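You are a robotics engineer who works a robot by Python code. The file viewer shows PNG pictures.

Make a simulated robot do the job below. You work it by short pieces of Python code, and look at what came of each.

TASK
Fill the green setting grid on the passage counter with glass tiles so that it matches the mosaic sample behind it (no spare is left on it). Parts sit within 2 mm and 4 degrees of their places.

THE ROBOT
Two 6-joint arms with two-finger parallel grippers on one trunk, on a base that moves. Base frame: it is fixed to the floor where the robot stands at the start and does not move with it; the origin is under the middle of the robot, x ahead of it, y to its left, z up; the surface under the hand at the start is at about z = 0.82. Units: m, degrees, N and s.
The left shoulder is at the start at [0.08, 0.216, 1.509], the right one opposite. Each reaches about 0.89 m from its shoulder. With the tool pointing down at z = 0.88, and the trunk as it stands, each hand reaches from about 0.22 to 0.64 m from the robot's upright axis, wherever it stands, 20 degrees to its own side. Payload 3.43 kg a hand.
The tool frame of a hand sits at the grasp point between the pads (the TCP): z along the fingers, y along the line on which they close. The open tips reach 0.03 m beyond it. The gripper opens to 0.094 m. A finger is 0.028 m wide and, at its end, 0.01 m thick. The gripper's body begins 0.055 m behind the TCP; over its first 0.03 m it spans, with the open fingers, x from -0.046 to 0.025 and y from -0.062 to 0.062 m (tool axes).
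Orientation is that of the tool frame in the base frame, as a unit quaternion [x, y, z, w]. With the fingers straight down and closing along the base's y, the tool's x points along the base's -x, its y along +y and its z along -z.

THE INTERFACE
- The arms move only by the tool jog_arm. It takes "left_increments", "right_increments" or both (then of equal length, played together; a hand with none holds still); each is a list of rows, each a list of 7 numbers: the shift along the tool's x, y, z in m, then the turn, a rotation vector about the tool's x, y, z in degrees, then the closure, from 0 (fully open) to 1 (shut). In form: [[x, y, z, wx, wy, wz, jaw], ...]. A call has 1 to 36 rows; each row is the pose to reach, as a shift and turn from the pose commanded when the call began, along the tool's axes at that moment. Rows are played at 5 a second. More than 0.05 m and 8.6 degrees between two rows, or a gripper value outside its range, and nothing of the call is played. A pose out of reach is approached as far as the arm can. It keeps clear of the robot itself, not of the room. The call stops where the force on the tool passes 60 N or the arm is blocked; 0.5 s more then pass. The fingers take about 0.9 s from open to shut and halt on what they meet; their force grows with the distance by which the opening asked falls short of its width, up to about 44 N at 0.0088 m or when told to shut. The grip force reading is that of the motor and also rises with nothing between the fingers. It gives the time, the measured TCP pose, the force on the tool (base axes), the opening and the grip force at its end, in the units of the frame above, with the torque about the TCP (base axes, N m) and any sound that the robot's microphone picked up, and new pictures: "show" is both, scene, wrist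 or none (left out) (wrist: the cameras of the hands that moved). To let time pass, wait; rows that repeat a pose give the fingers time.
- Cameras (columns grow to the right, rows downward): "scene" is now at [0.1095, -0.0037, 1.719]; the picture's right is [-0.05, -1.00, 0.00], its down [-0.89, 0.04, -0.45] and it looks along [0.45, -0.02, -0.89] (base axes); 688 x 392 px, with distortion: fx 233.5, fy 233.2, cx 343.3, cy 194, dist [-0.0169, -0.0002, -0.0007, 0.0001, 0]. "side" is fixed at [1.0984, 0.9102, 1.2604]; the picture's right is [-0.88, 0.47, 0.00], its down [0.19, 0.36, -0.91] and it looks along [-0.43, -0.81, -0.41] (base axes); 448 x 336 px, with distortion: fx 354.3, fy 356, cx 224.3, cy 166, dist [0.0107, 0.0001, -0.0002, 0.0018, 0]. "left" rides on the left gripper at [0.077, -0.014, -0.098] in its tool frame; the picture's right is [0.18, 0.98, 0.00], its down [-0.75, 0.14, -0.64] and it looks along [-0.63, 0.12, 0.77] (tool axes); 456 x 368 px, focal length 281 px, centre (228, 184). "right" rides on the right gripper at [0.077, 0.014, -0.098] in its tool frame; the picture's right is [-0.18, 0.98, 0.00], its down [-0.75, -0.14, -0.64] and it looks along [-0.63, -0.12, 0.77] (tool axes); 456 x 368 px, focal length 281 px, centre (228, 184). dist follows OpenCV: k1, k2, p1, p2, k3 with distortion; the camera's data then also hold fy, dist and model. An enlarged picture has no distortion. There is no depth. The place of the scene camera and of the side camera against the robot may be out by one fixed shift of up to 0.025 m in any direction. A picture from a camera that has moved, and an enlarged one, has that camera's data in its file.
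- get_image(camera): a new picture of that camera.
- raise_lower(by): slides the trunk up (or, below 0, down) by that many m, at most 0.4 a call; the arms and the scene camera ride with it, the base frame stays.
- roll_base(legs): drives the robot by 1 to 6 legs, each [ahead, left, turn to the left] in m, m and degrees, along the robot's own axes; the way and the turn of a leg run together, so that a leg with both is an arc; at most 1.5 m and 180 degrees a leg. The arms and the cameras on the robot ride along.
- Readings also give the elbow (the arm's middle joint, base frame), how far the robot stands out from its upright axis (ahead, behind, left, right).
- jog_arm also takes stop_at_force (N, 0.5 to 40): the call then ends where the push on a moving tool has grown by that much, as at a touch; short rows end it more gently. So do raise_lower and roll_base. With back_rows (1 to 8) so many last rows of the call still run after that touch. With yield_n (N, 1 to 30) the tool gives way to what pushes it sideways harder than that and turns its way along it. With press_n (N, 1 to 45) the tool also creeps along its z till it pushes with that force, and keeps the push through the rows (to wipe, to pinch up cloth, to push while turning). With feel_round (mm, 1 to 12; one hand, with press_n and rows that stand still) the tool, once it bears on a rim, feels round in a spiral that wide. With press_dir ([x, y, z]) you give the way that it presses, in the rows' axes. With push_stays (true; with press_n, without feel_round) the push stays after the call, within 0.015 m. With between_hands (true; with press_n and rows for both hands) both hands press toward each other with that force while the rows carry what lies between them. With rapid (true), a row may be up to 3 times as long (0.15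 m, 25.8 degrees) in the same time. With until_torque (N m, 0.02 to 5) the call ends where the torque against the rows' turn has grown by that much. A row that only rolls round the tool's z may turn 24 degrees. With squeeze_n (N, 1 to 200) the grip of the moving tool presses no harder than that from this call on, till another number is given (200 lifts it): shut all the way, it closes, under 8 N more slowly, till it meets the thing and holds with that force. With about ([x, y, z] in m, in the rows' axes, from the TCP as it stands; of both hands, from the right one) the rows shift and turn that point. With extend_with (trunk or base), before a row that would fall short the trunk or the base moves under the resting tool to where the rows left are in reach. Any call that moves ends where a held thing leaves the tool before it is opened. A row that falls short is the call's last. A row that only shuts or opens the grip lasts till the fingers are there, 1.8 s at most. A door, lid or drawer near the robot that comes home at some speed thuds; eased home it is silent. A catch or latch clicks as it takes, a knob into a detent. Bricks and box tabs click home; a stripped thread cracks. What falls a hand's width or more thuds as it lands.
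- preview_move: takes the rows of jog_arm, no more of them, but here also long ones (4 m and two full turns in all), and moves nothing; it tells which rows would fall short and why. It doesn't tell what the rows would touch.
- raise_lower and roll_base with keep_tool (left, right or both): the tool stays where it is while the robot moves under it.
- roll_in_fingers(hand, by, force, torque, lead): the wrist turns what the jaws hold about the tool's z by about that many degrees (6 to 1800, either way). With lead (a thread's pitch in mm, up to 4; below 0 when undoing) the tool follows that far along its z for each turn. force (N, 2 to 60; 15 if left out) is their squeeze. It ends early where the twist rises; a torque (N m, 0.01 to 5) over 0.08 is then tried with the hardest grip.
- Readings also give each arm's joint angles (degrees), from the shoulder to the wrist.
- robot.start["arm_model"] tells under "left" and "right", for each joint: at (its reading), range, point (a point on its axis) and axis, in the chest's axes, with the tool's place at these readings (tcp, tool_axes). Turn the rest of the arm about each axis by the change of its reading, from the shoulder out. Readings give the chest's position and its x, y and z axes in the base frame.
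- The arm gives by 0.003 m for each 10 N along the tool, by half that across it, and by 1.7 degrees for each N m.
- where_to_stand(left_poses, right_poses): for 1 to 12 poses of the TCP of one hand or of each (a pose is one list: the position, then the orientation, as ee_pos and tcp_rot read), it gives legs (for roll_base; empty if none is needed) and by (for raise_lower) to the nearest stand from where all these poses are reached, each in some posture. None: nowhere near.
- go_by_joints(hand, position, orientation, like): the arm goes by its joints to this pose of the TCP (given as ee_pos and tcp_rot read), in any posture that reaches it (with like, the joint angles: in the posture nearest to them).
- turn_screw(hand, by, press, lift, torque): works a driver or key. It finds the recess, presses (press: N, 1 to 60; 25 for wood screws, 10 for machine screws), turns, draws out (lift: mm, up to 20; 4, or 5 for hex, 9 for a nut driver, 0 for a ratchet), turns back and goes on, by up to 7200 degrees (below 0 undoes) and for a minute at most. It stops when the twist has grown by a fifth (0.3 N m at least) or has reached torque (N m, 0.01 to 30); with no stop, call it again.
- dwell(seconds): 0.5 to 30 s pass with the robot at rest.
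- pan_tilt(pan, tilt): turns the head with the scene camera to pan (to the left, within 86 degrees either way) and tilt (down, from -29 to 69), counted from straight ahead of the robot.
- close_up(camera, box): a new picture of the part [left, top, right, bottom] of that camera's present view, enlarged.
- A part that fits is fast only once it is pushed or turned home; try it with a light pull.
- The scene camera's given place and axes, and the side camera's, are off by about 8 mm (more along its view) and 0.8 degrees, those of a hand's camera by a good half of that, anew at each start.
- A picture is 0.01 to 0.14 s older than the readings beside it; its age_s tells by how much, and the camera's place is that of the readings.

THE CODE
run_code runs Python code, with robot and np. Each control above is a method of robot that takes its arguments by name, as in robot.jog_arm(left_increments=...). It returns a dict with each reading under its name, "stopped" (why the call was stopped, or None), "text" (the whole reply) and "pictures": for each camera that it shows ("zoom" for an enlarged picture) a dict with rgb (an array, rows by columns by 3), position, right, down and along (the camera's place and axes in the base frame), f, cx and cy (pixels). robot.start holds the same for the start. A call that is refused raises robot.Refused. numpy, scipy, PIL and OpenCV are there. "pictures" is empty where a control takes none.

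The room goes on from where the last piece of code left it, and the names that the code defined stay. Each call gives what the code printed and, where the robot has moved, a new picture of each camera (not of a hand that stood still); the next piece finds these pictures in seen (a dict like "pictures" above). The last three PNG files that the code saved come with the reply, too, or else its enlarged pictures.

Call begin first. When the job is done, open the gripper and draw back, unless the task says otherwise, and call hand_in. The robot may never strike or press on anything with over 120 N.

Request:
begin()

```text
The code runs in /workdir/runs/start0.
time: 0.0
left_ee_pos: [0.5049, 0.1649, 1.0349]
left_tcp_rot: [0.0, 1.0, 0.0, 0.0]
left_force: [1.1, 0.1, -0.1]
left_torque: [0.02, 0.03, 0.0]
left_width: 0.0938
left_gripper_force: 0.1
left_joint angles: [-6.9, 13.1, 0.0, 97.3, 0.0, -110.4, 6.9]
left_elbow: [0.1985, 0.2007, 1.1633]
right_ee_pos: [0.4048, -0.2211, 1.035]
right_tcp_rot: [0.0, 1.0, -0.001, 0.0]
right_force: [-0.7, 0.9, 0.2]
right_torque: [0.02, -0.06, -0.01]
right_width: 0.0939
right_gripper_force: 0.0
right_joint angles: [1.1, -2.9, 0.0, 116.9, 0.0, -114.0, -1.1]
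right_elbow: [0.1013, -0.2171, 1.1462]
trunk travel left (down, up): [-0.84, 0.0]
robot x, y, heading: [-0.003, 0.0002, 0.1]
stands out: [0.552, 0.332, 0.304, 0.305]
chest position: [0.0005, -0.0001, 1.5089]
chest axes: [[1.0, 0.0, -0.0002], [0.0, 1.0, 0.0], [0.0002, 0.0, 1.0]]
head pan, tilt: [-2.7, 63.0]
at 0 s; pictures: scene, right, left, side
```

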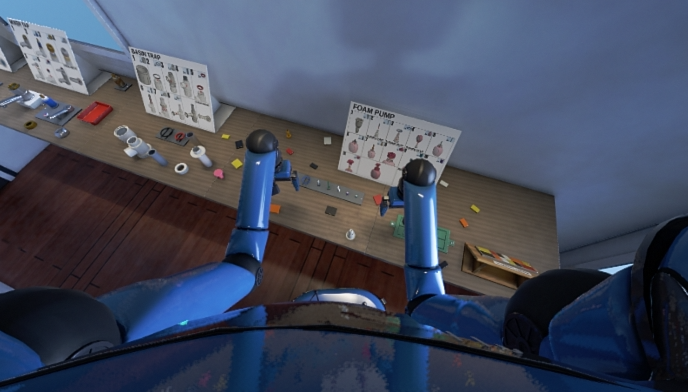

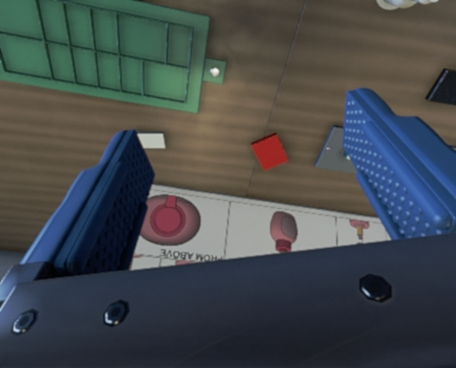

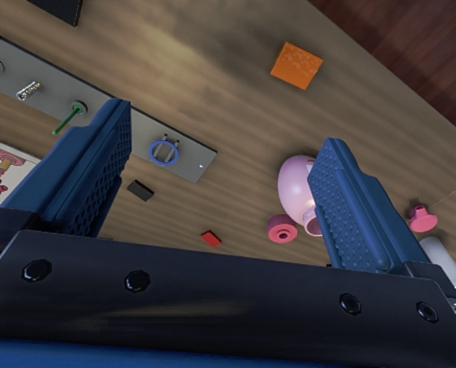

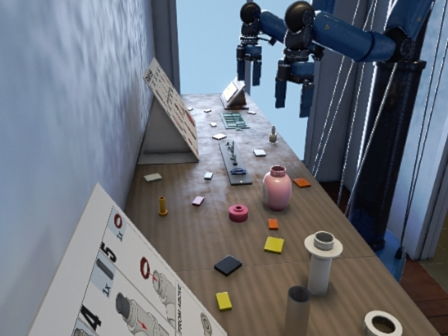

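```python
print(robot.start.keys())
for k,v in robot.start.items():
    if k not in ('pictures','text'): print(k,v)
for c,p in robot.start['pictures'].items():
    print(c,{k:v for k,v in p.items() if k!='rgb'})
a=robot.close_up(camera='scene',box=[370,180,570,300])
a=robot.close_up(camera='scene',box=[200,110,400,250])
a=robot.close_up(camera='side',box=[170,60,300,160])
print(a.keys(), {k:v for k,v in a['pictures']['zoom'].items() if k!='rgb'}, a['pictures']['zoom']['rgb'].shape)
```

```text
dict_keys(['stopped', 'text', 'time', 'left_ee_pos', 'left_tcp_rot', 'left_force', 'left_torque', 'left_width', 'left_gripper_force', 'left_joint angles', 'left_elbow', 'right_ee_pos', 'right_tcp_rot', 'right_force', 'right_torque', 'right_width', 'right_gripper_force', 'right_joint angles', 'right_elbow', 'trunk travel left (down, up)', 'robot x, y, heading', 'stands out', 'chest position', 'chest axes', 'head pan, tilt', 'pictures', 'arm_model'])
stopped None
time 0.0
left_ee_pos [0.5049, 0.1649, 1.0349]
left_tcp_rot [0.0, 1.0, 0.0, 0.0]
left_force [1.1, 0.1, -0.1]
left_torque [0.02, 0.03, 0.0]
left_width 0.0938
left_gripper_force 0.1
left_joint angles [-6.9, 13.1, 0.0, 97.3, 0.0, -110.4, 6.9]
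left_elbow [0.1985, 0.2007, 1.1633]
right_ee_pos [0.4048, -0.2211, 1.035]
right_tcp_rot [0.0, 1.0, -0.001, 0.0]
right_force [-0.7, 0.9, 0.2]
right_torque [0.02, -0.06, -0.01]
right_width 0.0939
right_gripper_force 0.0
right_joint angles [1.1, -2.9, 0.0, 116.9, 0.0, -114.0, -1.1]
right_elbow [0.1013, -0.2171, 1.1462]
trunk travel left (down, up) [-0.84, 0.0]
robot x, y, heading [-0.003, 0.0002, 0.1]
stands out [0.552, 0.332, 0.304, 0.305]
chest position [0.0005, -0.0001, 1.5089]
chest axes [[1.0, 0.0, -0.0002], [0.0, 1.0, 0.0], [0.0002, 0.0, 1.0]]
head pan, tilt [-2.7, 63.0]
arm_model {'left': {'at': [-6.88, 13.09, 0.0, 97.31, 0.0, -110.4, 6.88], 'range': [[-107.0, 107.0], [-66.0, 124.0], [0.0, 0.0], [2.0, 147.0], [-164.0, 164.0], [-115.0, 115.0], [-172.0, 172.0]], 'point': [[0.0797, 0.2156, 0.1021], [0.0797, 0.2156, 0.0002], [0.1042, 0.2127, -0.1057], [0.1971, 0.2015, -0.3444], [0.3044, 0.1885, -0.3436], [0.5054, 0.1643, -0.2683], [0.5054, 0.1643, -0.3383]], 'axis': [[-0.0002, 0.0, 1.0], [-0.1199, -0.9928, 0.0], [0.0, 0.0, 0.0], [-0.1199, -0.9928, 0.0], [-0.9305, 0.1123, -0.3488], [-0.1198, -0.9928, -0.0001], [-0.0002, 0.0, 1.0]], 'slides': [False, False, False, False, False, False, False], 'tcp': [0.5054, 0.1643, -0.4733], 'tool_axes': [[-1.0, 0.0001, -0.0002], [0.0001, 1.0, 0.0], [0.0002, 0.0, -1.0]]}, 'right': {'at': [1.08, -2.91, 0.0, 116.87, 0.0, -113.97, -1.08], 'range': [[-107.0, 107.0], [-66.0, 124.0], [0.0, 0.0], [2.0, 147.0], [-164.0, 164.0], [-115.0, 115.0], [-172.0, 172.0]], 'point': [[0.0797, -0.2156, 0.1021], [0.0797, -0.2156, 0.0002], [0.0742, -0.2155, -0.1084], [0.0984, -0.216, -0.3636], [0.2062, -0.218, -0.3561], [0.4035, -0.2217, -0.2684], [0.4035, -0.2217, -0.3384]], 'axis': [[0.0002, 0.0, -1.0], [-0.0188, -0.9998, 0.0], [0.0, 0.0, 0.0], [-0.0188, -0.9998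, 0.0], [0.9135, -0.0172, 0.4064], [-0.0189, -0.9998, 0.0], [0.0001, 0.0, -1.0]], 'slides': [False, False, False, False, False, False, False], 'tcp': [0.4035, -0.2217, -0.4734], 'tool_axes': [[-1.0, 0.0001, -0.0001], [0.0001, 1.0, 0.0], [0.0001, 0.0, -1.0]]}}
scene {'position': array([ 0.1095, -0.0037,  1.719 ]), 'right': array([-0.0463, -0.9989,  0.    ]), 'down': array([-0.89  ,  0.0412, -0.454 ]), 'along': array([ 0.4535, -0.021 , -0.891 ]), 'f': 233.5, 'cx': 343.3, 'cy': 194.0, 'fy': 233.2, 'dist': array([-0.0169, -0.0002, -0.0007,  0.0001,  0.    ]), 'model': 'radial', 'age_s': 0.026}
right {'position': array([ 0.3275, -0.2081,  1.133 ]), 'right': array([ 0.1857,  0.9826, -0.0016]), 'down': array([ 0.7538, -0.1414,  0.6416]), 'along': array([ 0.6302, -0.1204, -0.7671]), 'f': 281.2, 'cx': 228.0, 'cy': 184.0, 'age_s': 0.032}
left {'position': array([0.4304, 0.1503, 1.1321]), 'right': array([-0.1849,  0.9827, -0.0013]), 'down': array([0.7536, 0.1427, 0.6416]), 'along': array([ 0.6307,  0.1177, -0.767 ]), 'f': 281.2, 'cx': 228.0, 'cy': 184.0, 'age_s': 0.038}
side {'position': array([1.0984, 0.9102, 1.2604]), 'right': array([-0.8849,  0.4657,  0.    ]), 'down': array([ 0.1902,  0.3614, -0.9128]), 'along': array([-0.4251, -0.8078, -0.4084]), 'f': 354.3, 'cx': 224.3, 'cy': 166.0, 'fy': 356.0, 'dist': array([ 0.0107,  0.0001, -0.0002,  0.0018,  0.    ]), 'model': 'radial', 'age_s': 0.05}
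dict_keys(['stopped', 'text', '3.35 times; it has an f, cx and cy of its own', 'pictures']) {'position': array([1.0984, 0.9102, 1.2604]), 'right': array([-0.8849,  0.4657,  0.    ]), 'down': array([ 0.1902,  0.3614, -0.9128]), 'along': array([-0.4251, -0.8078, -0.4084]), 'f': 1185.4, 'cx': 188.4, 'cy': 352.7, 'age_s': 0.05} (333, 448, 3)
at 0 s; pictures: 002_zoom.png, 003_zoom.png, 004_zoom.png
```

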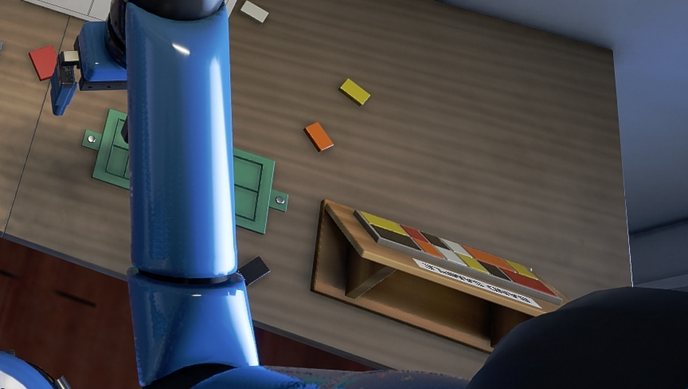

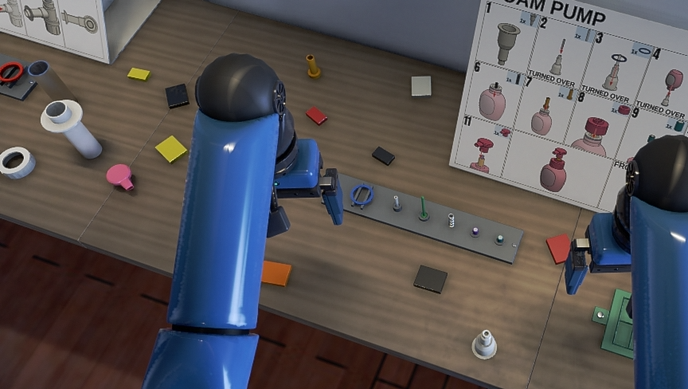

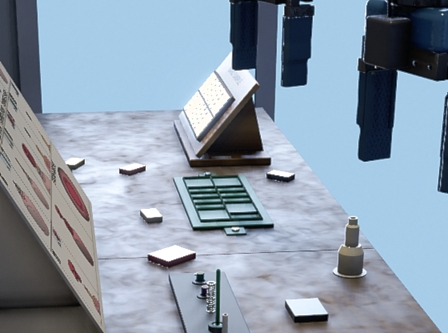

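```python
import cv2, time
from PIL import Image
from scipy.spatial.transform import Rotation as R
def ray(p,u,v):
    if 'dist' in p:
        K=np.array([[p['f'],0,p['cx']],[0,p.get('fy',p['f']),p['cy']],[0,0,1]])
        xy=cv2.undistortPoints(np.array([[[u,v]]],float),K,np.array(p['dist'],float))[0,0]
    else:
        xy=[(u-p['cx'])/p['f'],(v-p['cy'])/p['f']]
    d=np.array(p['right'])*xy[0]+np.array(p['down'])*xy[1]+np.array(p['along'])
    return np.array(p['position']),d/np.linalg.norm(d)
def hit(p,u,v,z=0.82):
    o,d=ray(p,u,v); return o+d*(z-o[2])/d[2]
def proj(p,P):
    P=np.atleast_2d(P)-np.array(p['position'])
    c=np.stack([P@p['right'],P@p['down'],P@p['along']],1)
    x=c[:,0]/c[:,2]; y=c[:,1]/c[:,2]
    if 'dist' in p:
        k1,k2,p1,p2,k3=p['dist']; r2=x*x+y*y; k=1+k1*r2+k2*r2*r2+k3*r2**3
        x,y=x*k+2*p1*x*y+p2*(r2+2*x*x), y*k+p1*(r2+2*y*y)+2*p2*x*y
    return np.stack([p['f']*x+p['cx'],p.get('fy',p['f'])*y+p['cy']],1)
def save(a,name,s=1):
    im=Image.fromarray(np.asarray(a).astype(np.uint8))
    if s!=1: im=im.resize((int(im.width*s),int(im.height*s)),Image.LANCZOS)
    im.save(name)
S=robot.start['pictures']['scene']
for n,uv in dict(gridL=(396,224),gridR=(451,242),cornerBack=(555,195),front1=(300,230),front2=(60,150),back1=(300,123),stand1=(463,271),stand2=(467,243),stand3=(537,275),front3=(480,293)).items():
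    print(n,hit(S,*uv).round(3))
r=robot.pan_tilt(pan=-60,tilt=40); save(r['pictures']['scene']['rgb'],'a.png',1.5)
r=robot.pan_tilt(pan=60,tilt=40); save(r['pictures']['scene']['rgb'],'b.png',1.5)
r=robot.pan_tilt(pan=-10,tilt=30); save(r['pictures']['scene']['rgb'],'c.png',1.5)
```

```text
gridL [ 0.42  -0.232  0.82 ]
gridR [ 0.336 -0.438  0.82 ]
cornerBack [ 0.519 -0.949  0.82 ]
front1 [0.413 0.156 0.82 ]
front2 [0.874 1.358 0.82 ]
back1 [0.986 0.178 0.82 ]
stand1 [ 0.225 -0.455  0.82 ]
stand2 [ 0.329 -0.5    0.82 ]
stand3 [ 0.195 -0.728  0.82 ]
front3 [ 0.146 -0.495  0.82 ]
at 6 s; pictures: scene, side, a.png, b.png, c.png
```

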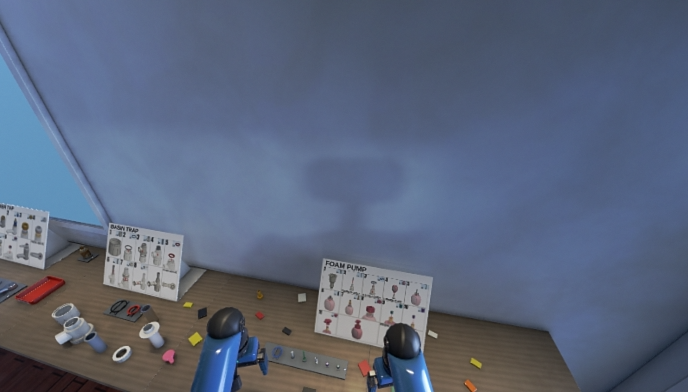

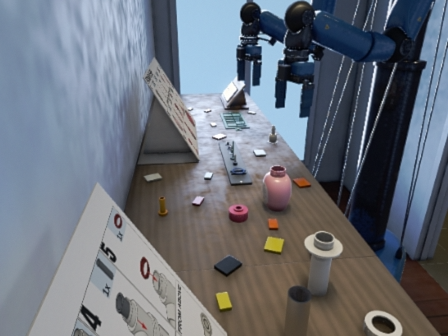

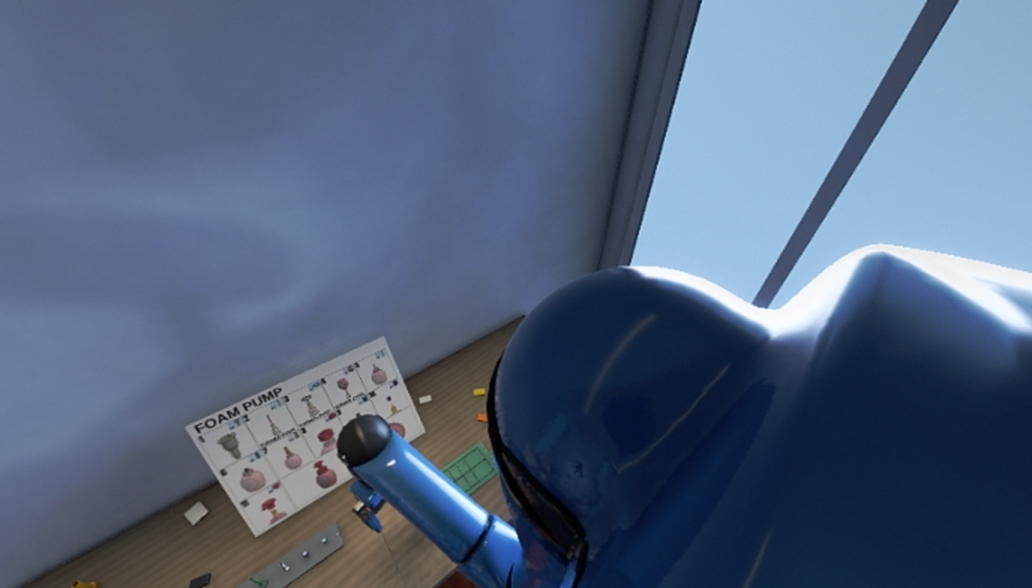

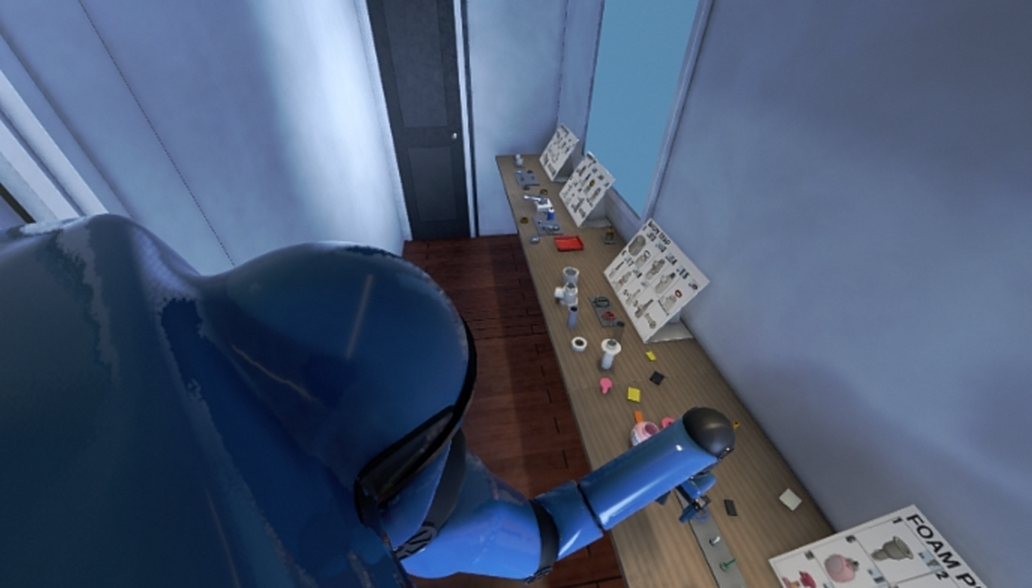

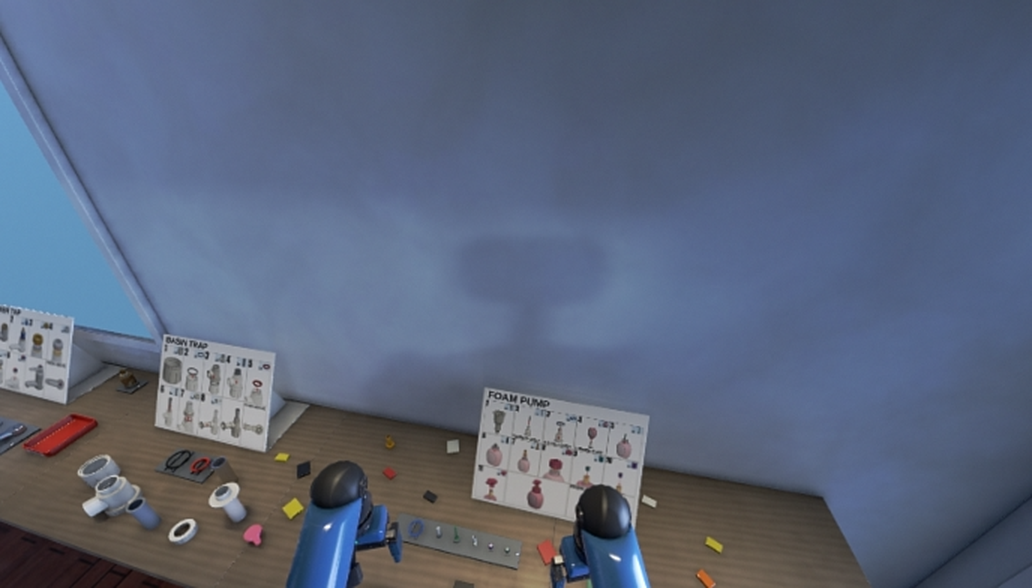

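```python
r=robot.pan_tilt(pan=-21,tilt=69); S=r['pictures']['scene']; save(S['rgb'],'a.png',2)
print(r['text'])
a=robot.close_up(camera='scene',box=[440,160,570,260]); save(a['pictures']['zoom']['rgb'],'b.png',1.5)
a=robot.close_up(camera='side',box=[300,140,448,336]); save(a['pictures']['zoom']['rgb'],'c.png',1.5)
```

```text
time: 7.3
left_ee_pos: [0.5048, 0.165, 1.0349]
left_tcp_rot: [0.0, 1.0, 0.0, 0.0]
left_force: [-0.3, -0.2, -0.6]
left_torque: [0.02, 0.03, 0.02]
left_width: 0.0938
left_gripper_force: 0.1
left_joint angles: [-6.9, 13.1, 0.0, 97.3, 0.0, -110.4, 6.9]
left_elbow: [0.1985, 0.2007, 1.1633]
right_ee_pos: [0.4047, -0.221, 1.035]
right_tcp_rot: [0.0, 1.0, -0.001, 0.0]
right_force: [0.1, 0.4, -0.7]
right_torque: [-0.01, -0.02, -0.03]
right_width: 0.0939
right_gripper_force: 0.0
right_joint angles: [1.1, -2.9, 0.0, 116.9, 0.0, -114.0, -1.1]
right_elbow: [0.1013, -0.2171, 1.1462]
trunk travel left (down, up): [-0.84, 0.0]
robot x, y, heading: [-0.003, 0.0002, 0.1]
stands out: [0.552, 0.332, 0.304, 0.305]
chest position: [0.0004, -0.0001, 1.5089]
chest axes: [[1.0, 0.0, -0.0001], [0.0, 1.0, 0.0], [0.0001, 0.0, 1.0]]
head pan, tilt: [-21.0, 68.6]
at 7 s; pictures: scene, side, a.png, b.png, c.png
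```

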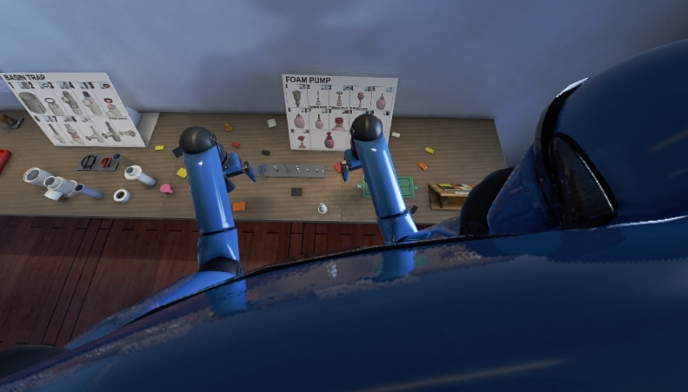

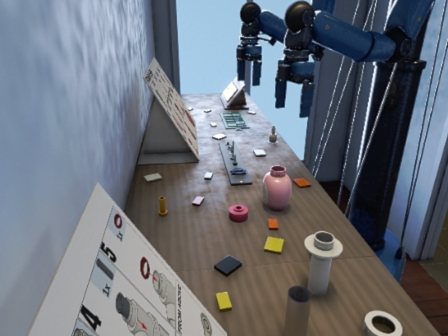

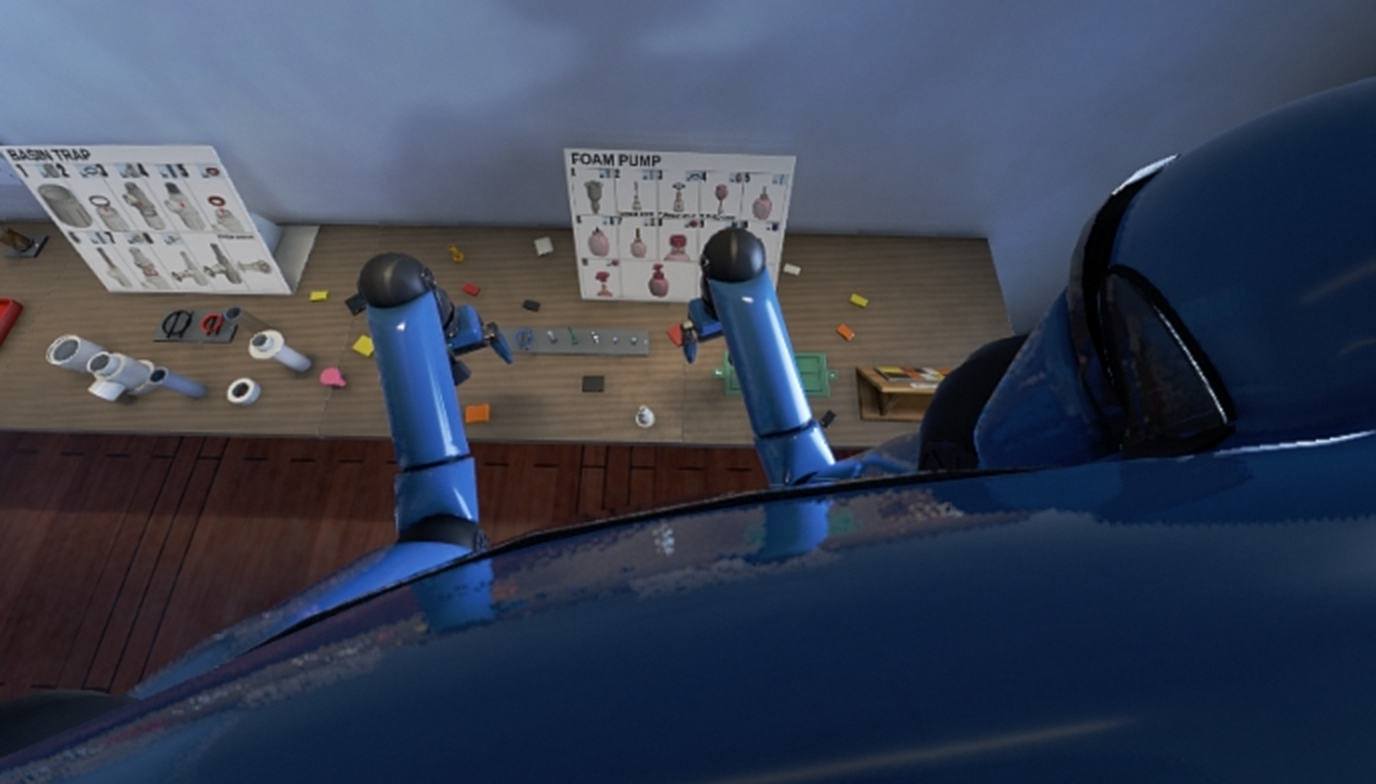

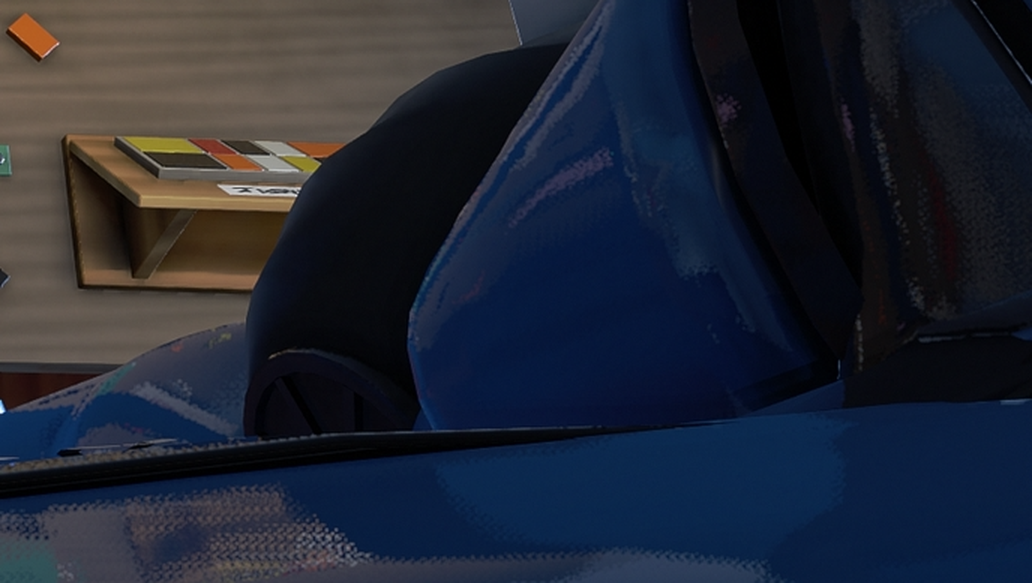

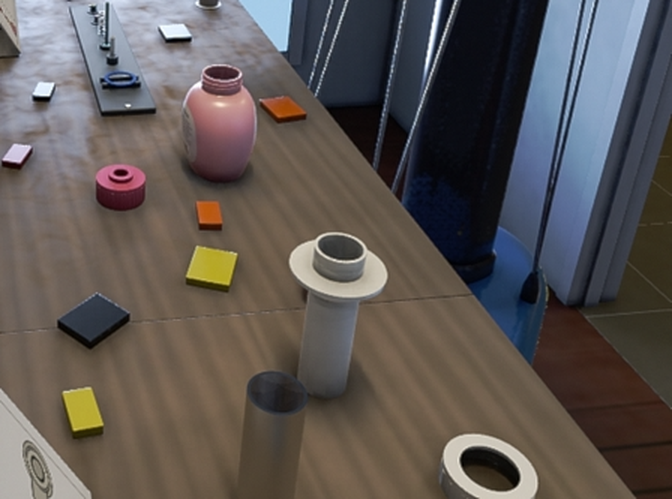

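```python
pts={'f1':(0,430),'f2':(320,436),'f3':(680,442),'f4':(870,447),'b1':(380,227),'b2':(987,239)}
for n,(u,v) in pts.items(): print(n,hit(S,u/2,v/2).round(3))
r=robot.pan_tilt(pan=86,tilt=50); SL=r['pictures']['scene']; save(SL['rgb'],'a.png',2)
r=robot.pan_tilt(pan=-86,tilt=35); SR=r['pictures']['scene']; save(SR['rgb'],'b.png',2)
r=robot.pan_tilt(pan=0,tilt=69); S=r['pictures']['scene']; save(S['rgb'],'c.png',2)
```

```text
f1 [0.839 1.206 0.82 ]
f2 [0.586 0.569 0.82 ]
f3 [ 0.319 -0.097  0.82 ]
f4 [ 0.175 -0.441  0.82 ]
b1 [1.07  0.388 0.82 ]
b2 [ 0.519 -0.949  0.82 ]
at 15 s; pictures: scene, side, a.png, b.png, c.png
```

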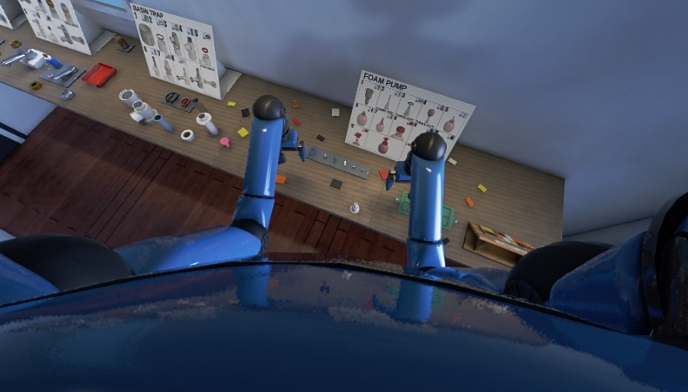

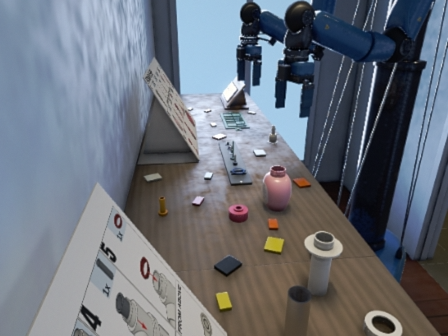

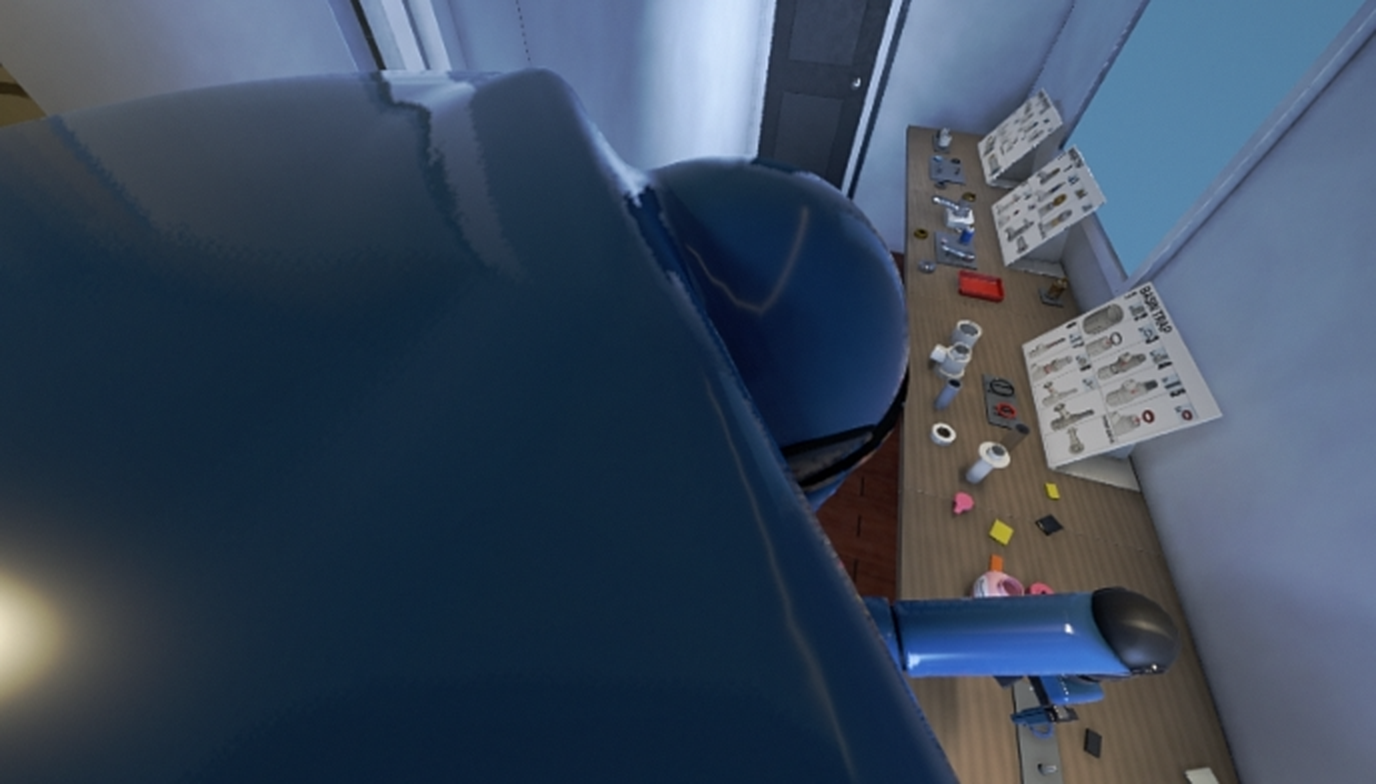

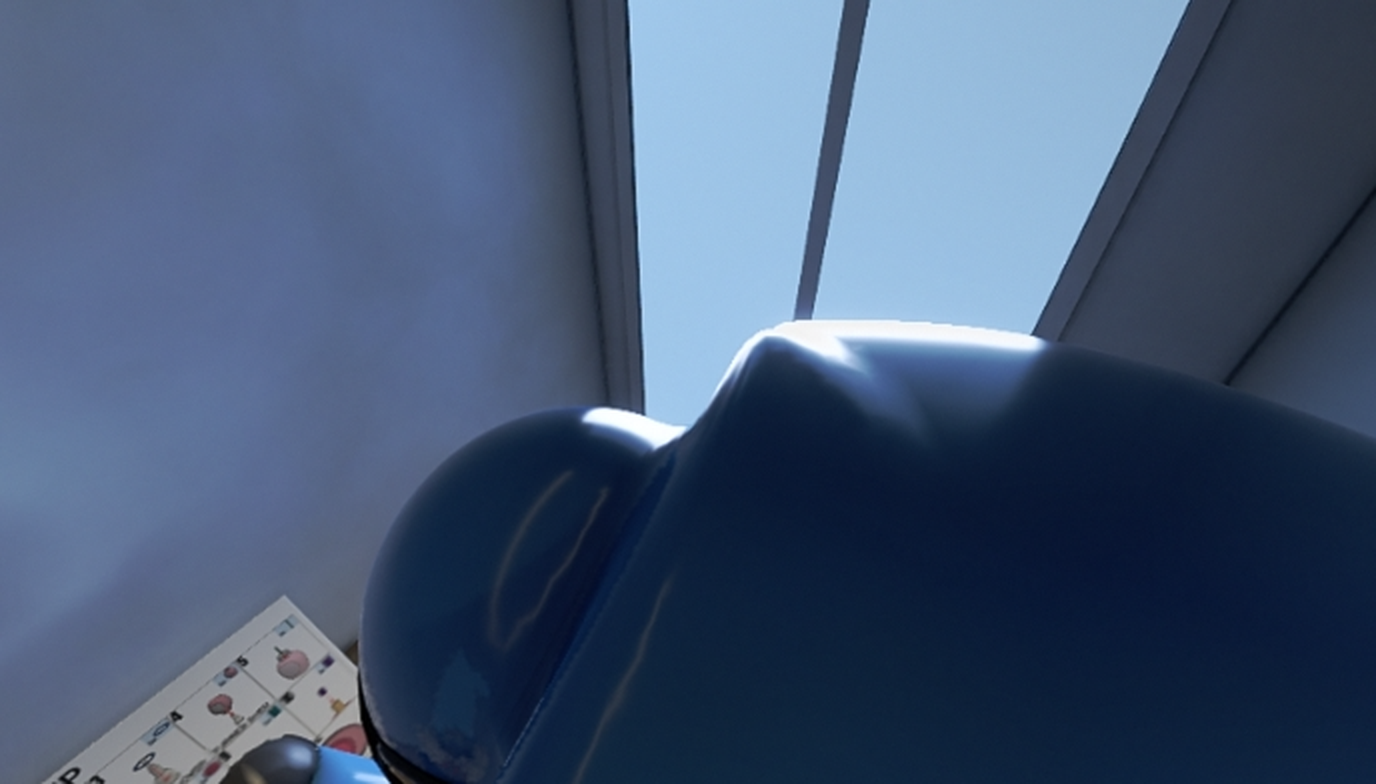

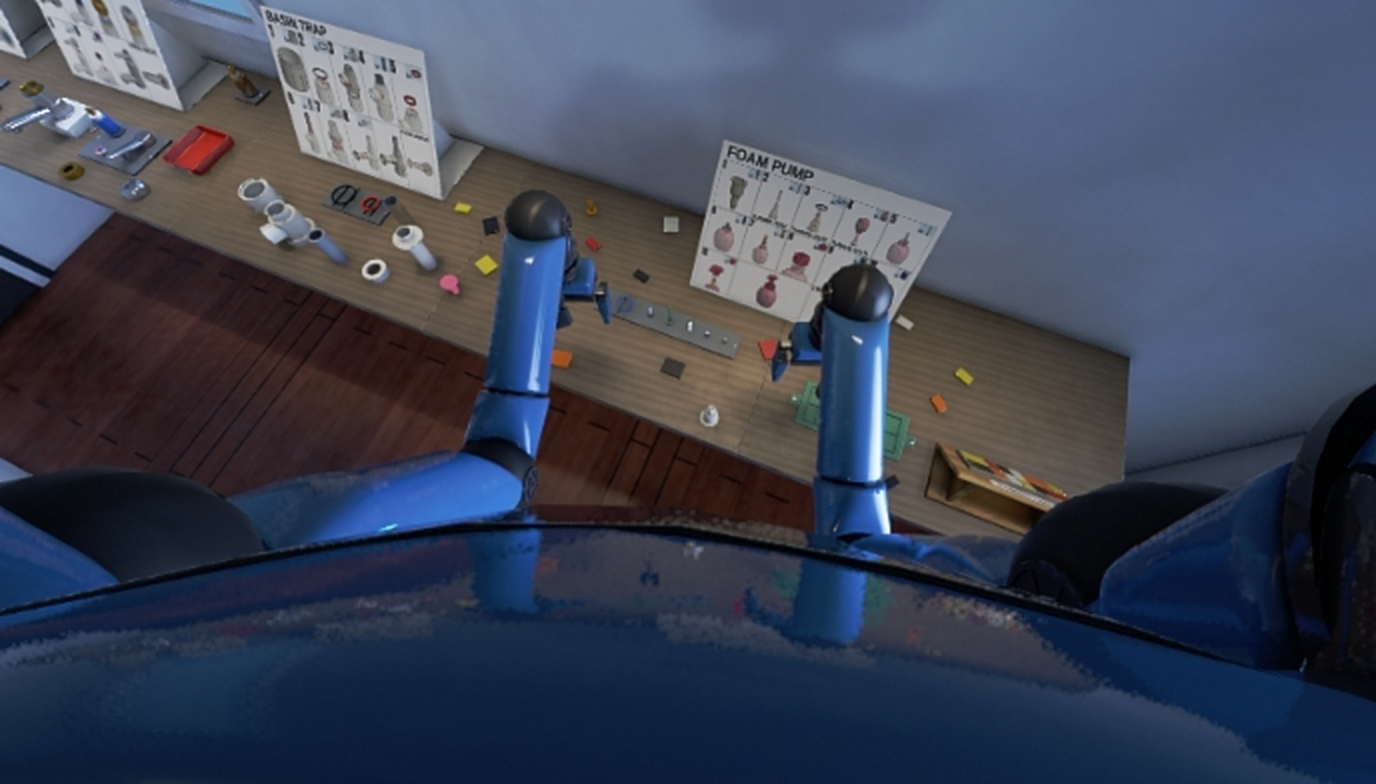

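```python
HD=np.radians(-22.1)
U=np.array([np.cos(HD),np.sin(HD),0]);V=np.array([-np.sin(HD),np.cos(HD),0]);Z=np.array([0,0,1.])
def uv(P): P=np.asarray(P); return np.array([P@U,P@V,P[2]])
def W(u,v,z): return u*U+v*V+z*Z
def tri(obs):
    A=np.zeros((3,3));b=np.zeros(3)
    for p,u,v in obs:
        o,d=ray(p,u,v);M=np.eye(3)-np.outer(d,d);A+=M;b+=M@o
    X=np.linalg.solve(A,b)
    return X,[np.linalg.norm(np.cross(X-ray(p,u,v)[0],ray(p,u,v)[1])) for p,u,v in obs]
SD=robot.start['pictures']['side']
print('floor',uv(hit(S,0,230,0)),uv(hit(S,15,237,0)),uv(hit(S,57,106,0)))
Zp=a['pictures']['zoom']
print('floor side',uv(hit(Zp,555/1.5,305/1.5,0)),uv(hit(Zp,585/1.5,308/1.5,0)),uv(hit(Zp,390/1.5,108/1.5,0)),uv(hit(Zp,330/1.5,108/1.5,0)))
X,e=tri([(S,724/2,140/2),(SD,153,58)]);print('placard TL',uv(X),e)
print('placard BL',uv(hit(S,690/2,285/2)))
print('basin placard BR',uv(hit(S,443/2,198/2)))
for n,(u,v) in dict(ys=(462,208),kq=(490,226),yq=(486,265),rs=(593,243),ks=(641,274),wq=(671,224),oq=(562,358),kq2=(673,368),rq=(768,349),ws=(905,322),ys2=(964,376),os2=(938,403),ks2=(892,482),gridL=(795,399),gridR=(911,441),standa=(925,497),standb=(937,443),corner=(1129,357),nozzle=(709,417),pinkhead=(451,285),gold=(592,209)).items():
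    print(n,uv(hit(S,u/2,v/2,0.826)).round(3))
```

```text
floor [-0.5690883   2.62882224  0.        ] [-0.56010412  2.46718293  0.        ] [ 5.12489260e-01  3.15478982e+00 -2.22044605e-16]
floor side [-0.4805739 -0.2033074  0.       ] [-0.53850483 -0.18766966  0.        ] [-0.50716643 -1.14043945  0.        ] [-0.32348    -1.15863352  0.        ]
placard TL [0.76340281 0.23666998 1.1247272 ] [np.float64(0.010599272482452972), np.float64(0.010599272482452968)]
placard BL [0.64451281 0.25319824 0.82      ]
basin placard BR [0.65071332 0.90848753 0.82      ]
ys [0.638 0.842 0.826]
kq [0.616 0.751 0.826]
yq [0.517 0.702 0.826]
rs [0.663 0.503 0.826]
ks [0.626 0.365 0.826]
wq [0.781 0.356 0.826]
oq [0.374 0.433 0.826]
kq2 [0.44  0.209 0.826]
rq [0.556 0.041 0.826]
ws [ 0.729 -0.213  0.826]
ys2 [ 0.65  -0.355  0.826]
os2 [ 0.57  -0.316  0.826]
ks2 [ 0.379 -0.266  0.826]
gridL [ 0.47  -0.045  0.826]
gridR [ 0.472 -0.282  0.826]
standa [ 0.374 -0.33   0.826]
standb [ 0.487 -0.331  0.826]
corner [ 0.827 -0.677  0.826]
nozzle [0.369 0.102 0.826]
pinkhead [0.441 0.747 0.826]
gold [0.751 0.549 0.826]
at 15 s; pictures: none, as the robot has not moved
```

```python
last={}
def upd(r):
    for k,v in r.items():
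        if k not in('pictures','text'): last[k]=v
    return r
upd(robot.start)
r=upd(robot.roll_base(legs=[[0,0,-22.2]])); print(r['text'])
r=upd(robot.pan_tilt(pan=0,tilt=62)); S=r['pictures']['scene']; save(S['rgb'],'a.png',2)
```

```text
time: 16.3
left_ee_pos: [0.53, -0.0358, 1.0349]
left_tcp_rot: [0.19, 0.982, 0.0, 0.001]
left_force: [0.5, 0.8, 0.1]
left_torque: [0.0, 0.0, 0.01]
left_width: 0.0938
left_gripper_force: 0.0
left_joint angles: [-6.9, 13.1, 0.0, 97.3, 0.0, -110.4, 6.9]
left_elbow: [0.2578, 0.1144, 1.1608]
right_ee_pos: [0.2924, -0.3571, 1.0352]
right_tcp_rot: [0.19, 0.982, 0.0, 0.0]
right_force: [0.4, -0.4, 0.3]
right_torque: [0.02, 0.01, -0.01]
right_width: 0.0939
right_gripper_force: 0.0
right_joint angles: [1.1, -2.9, 0.0, 116.8, 0.0, -113.9, -1.1]
right_elbow: [0.0087, -0.2353, 1.1448]
trunk travel left (down, up): [-0.84, 0.0]
robot x, y, heading: [0.0021, 0.0011, -21.7]
stands out: [0.552, 0.376, 0.362, 0.361]
chest position: [0.0002, 0.0011, 1.5085]
chest axes: [[0.9276, -0.3735, -0.0003], [0.3735, 0.9276, -0.0007], [0.0005, 0.0005, 1.0]]
head pan, tilt: [0.0, 68.8]
at 17 s; pictures: scene, right, left, side, a.png
```

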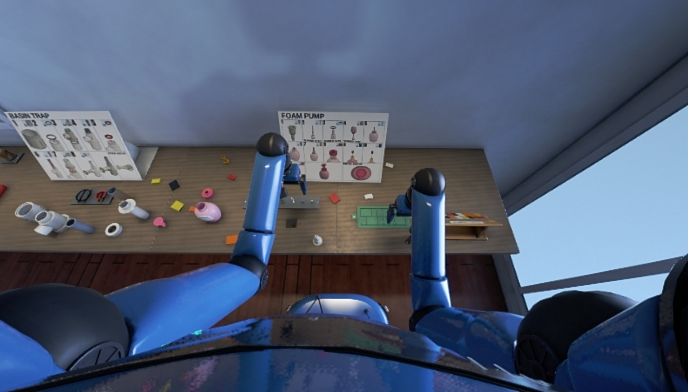

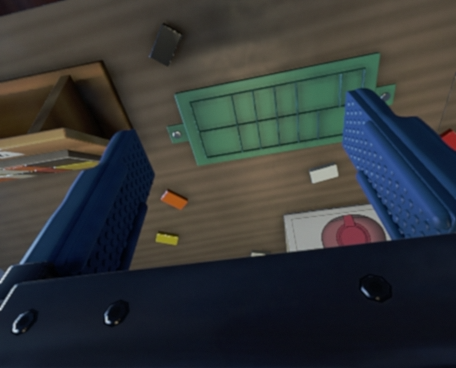

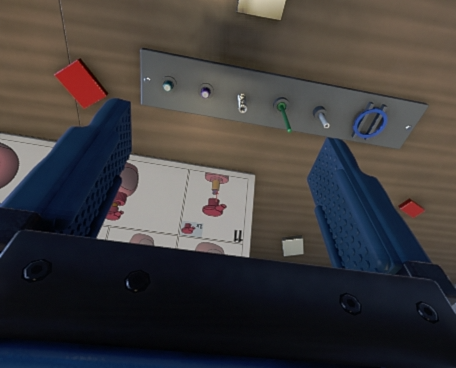

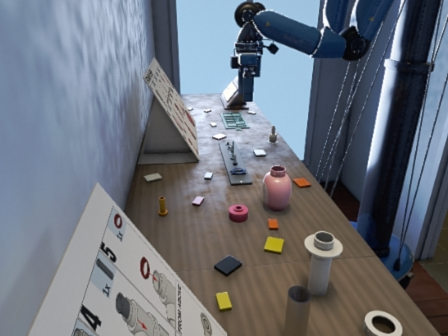

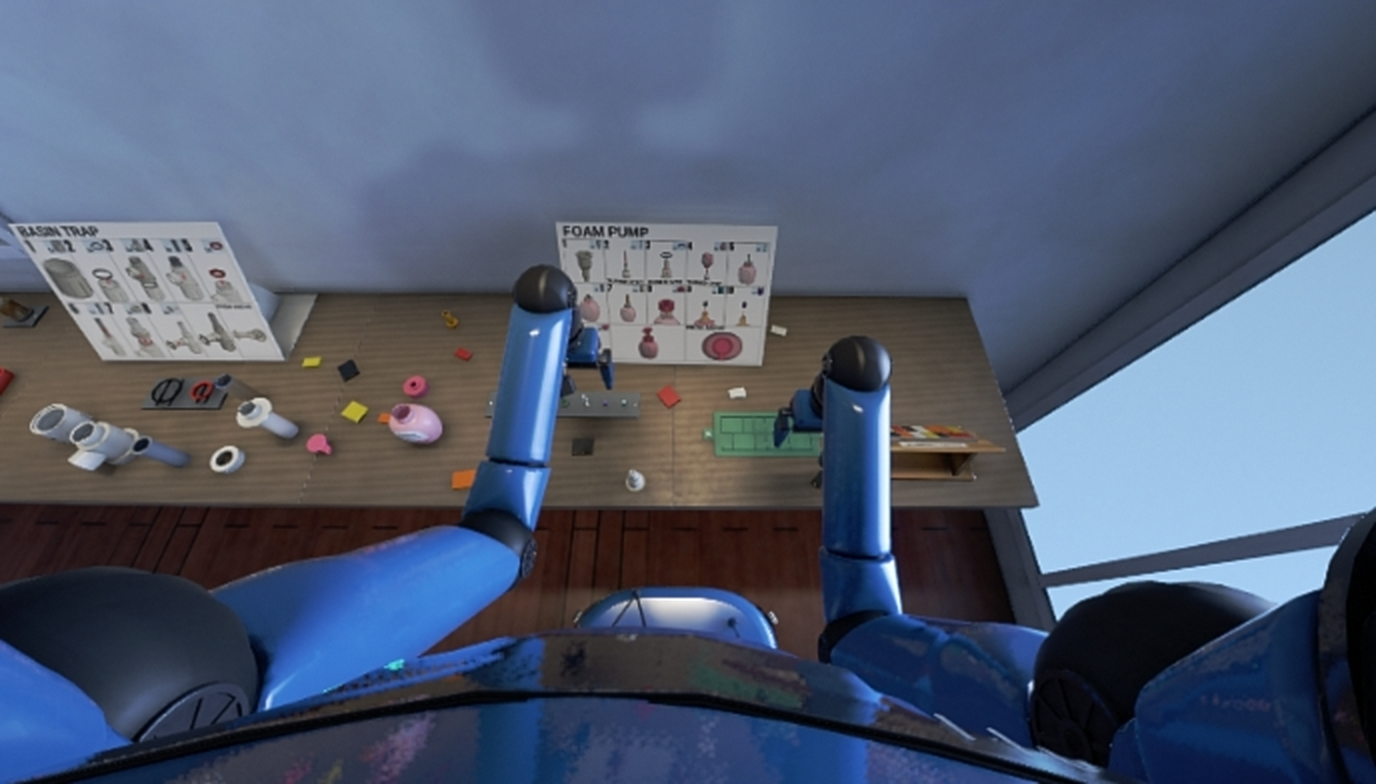

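```python
R0=R.from_quat([0,1,0,0])
def rot(yaw,pitch=0,roll=0):
    # yaw in counter frame; pitch about tool y, roll about tool x
    return R.from_euler('z',np.degrees(HD)+yaw,degrees=True)*R0*R.from_euler('y',pitch,degrees=True)*R.from_euler('x',roll,degrees=True)
def pose(h): return np.array(last[h+'_ee_pos']),R.from_quat(last[h+'_tcp_rot'])
def yawof(Rm):
    y=Rm.as_matrix()[:,1]; return (np.degrees(np.arctan2(y@V,y@U))-90+180)%360-180
jaw={'left':0.,'right':0.}
def rows_to(h,P,Rt,j=None,step=0.035,astep=7.5,rv=None,minrows=1):
    p,r=pose(h)
    d=r.inv().apply(np.asarray(P)-p)
    if rv is None: rv=np.degrees((r.inv()*Rt).as_rotvec())
    n=int(max(minrows,np.ceil(np.linalg.norm(d)/step),np.ceil(np.linalg.norm(rv)/astep)))
    j=jaw[h] if j is None else j
    return [list(d*(i+1)/n)+list(np.asarray(rv)*(i+1)/n)+[j] for i in range(n)]
def jog(h,rows,**k):
    r=upd(robot.jog_arm(**{h+'_increments':[[float(x) for x in q] for q in rows]},**k))
    jaw[h]=rows[-1][6]
    if r['stopped']: print('STOPPED',r['stopped'])
    return r
def st(h):
    p,r=pose(h); z=r.as_matrix()[:,2]
    print(h,'uvz',uv(p).round(4),'yaw %.1f'%yawof(r),'tilt',np.degrees([z@U,z@V]).round(1),'w',last[h+'_width'],'gf',last[h+'_gripper_force'],'F',last[h+'_force'],'J',last[h+'_joint angles'])
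def prev(h,rows):
    r=robot.preview_move(**{h+'_increments':[[float(x) for x in q] for q in rows]}); return r
X,e=tri([(S,1003/2,448/2),(SD,238,79)]);print(uv(X),e)
rows=rows_to('right',W(0.53,-0.43,1.07),rot(-90))
print(prev('right',rows))
p,r=pose('right')
for s in (1,-1):
    rows=rows_to('right',W(0.53,-0.43,1.07),None,rv=[0,0,s*175])
    print(s,prev('right',rows)['text'])
```

```text
[ 0.4182862  -0.5814394   0.91833154] [np.float64(0.004601102831055491), np.float64(0.004601102831055552)]
{'stopped': None, 'text': 'every row is in reach', 'every row is in reach': '', 'pictures': {}}
1 every row is in reach
-1 right hand would fall short: row 21, 22, 23, 24 (row 21: joint 6 at its end (1 is at the shoulder); short by 0.005 m and 4.0 degrees; another posture of the arm reaches the last pose; with extend_with the robot looks for a place from which the rows are in reach)
at 17 s; pictures: scene, side
```

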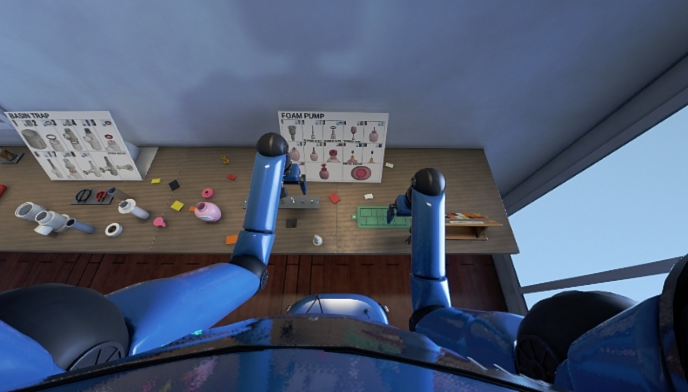

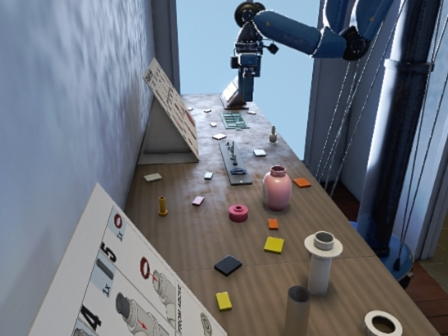

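```python
def zoom(cam,box):
    return robot.close_up(camera=cam,box=[int(b) for b in box])['pictures']['zoom']
def img(cam): return robot.get_image(camera=cam)['pictures'][cam]
G0=zoom('right',[150,30,410,200]); save(G0['rgb'],'a.png',2); print(G0['rgb'].shape)
rows=rows_to('right',W(0.53,-0.44,1.05),None,rv=[0,0,175])
r=jog('right',rows,show='both'); st('right')
save(r['pictures']['right']['rgb'],'b.png',2)
```

```text
(368, 456, 3)
right uvz [ 0.529  -0.4407  1.0511] yaw -174.9 tilt [0.2 0.2] w 0.0939 gf 0.1 F [0.1, 0.8, -0.3] J [26.9, 25.1, 0.0, 82.3, 0.2, -107.4, 148.3]
at 23 s; pictures: scene, right, side, a.png, b.png
```

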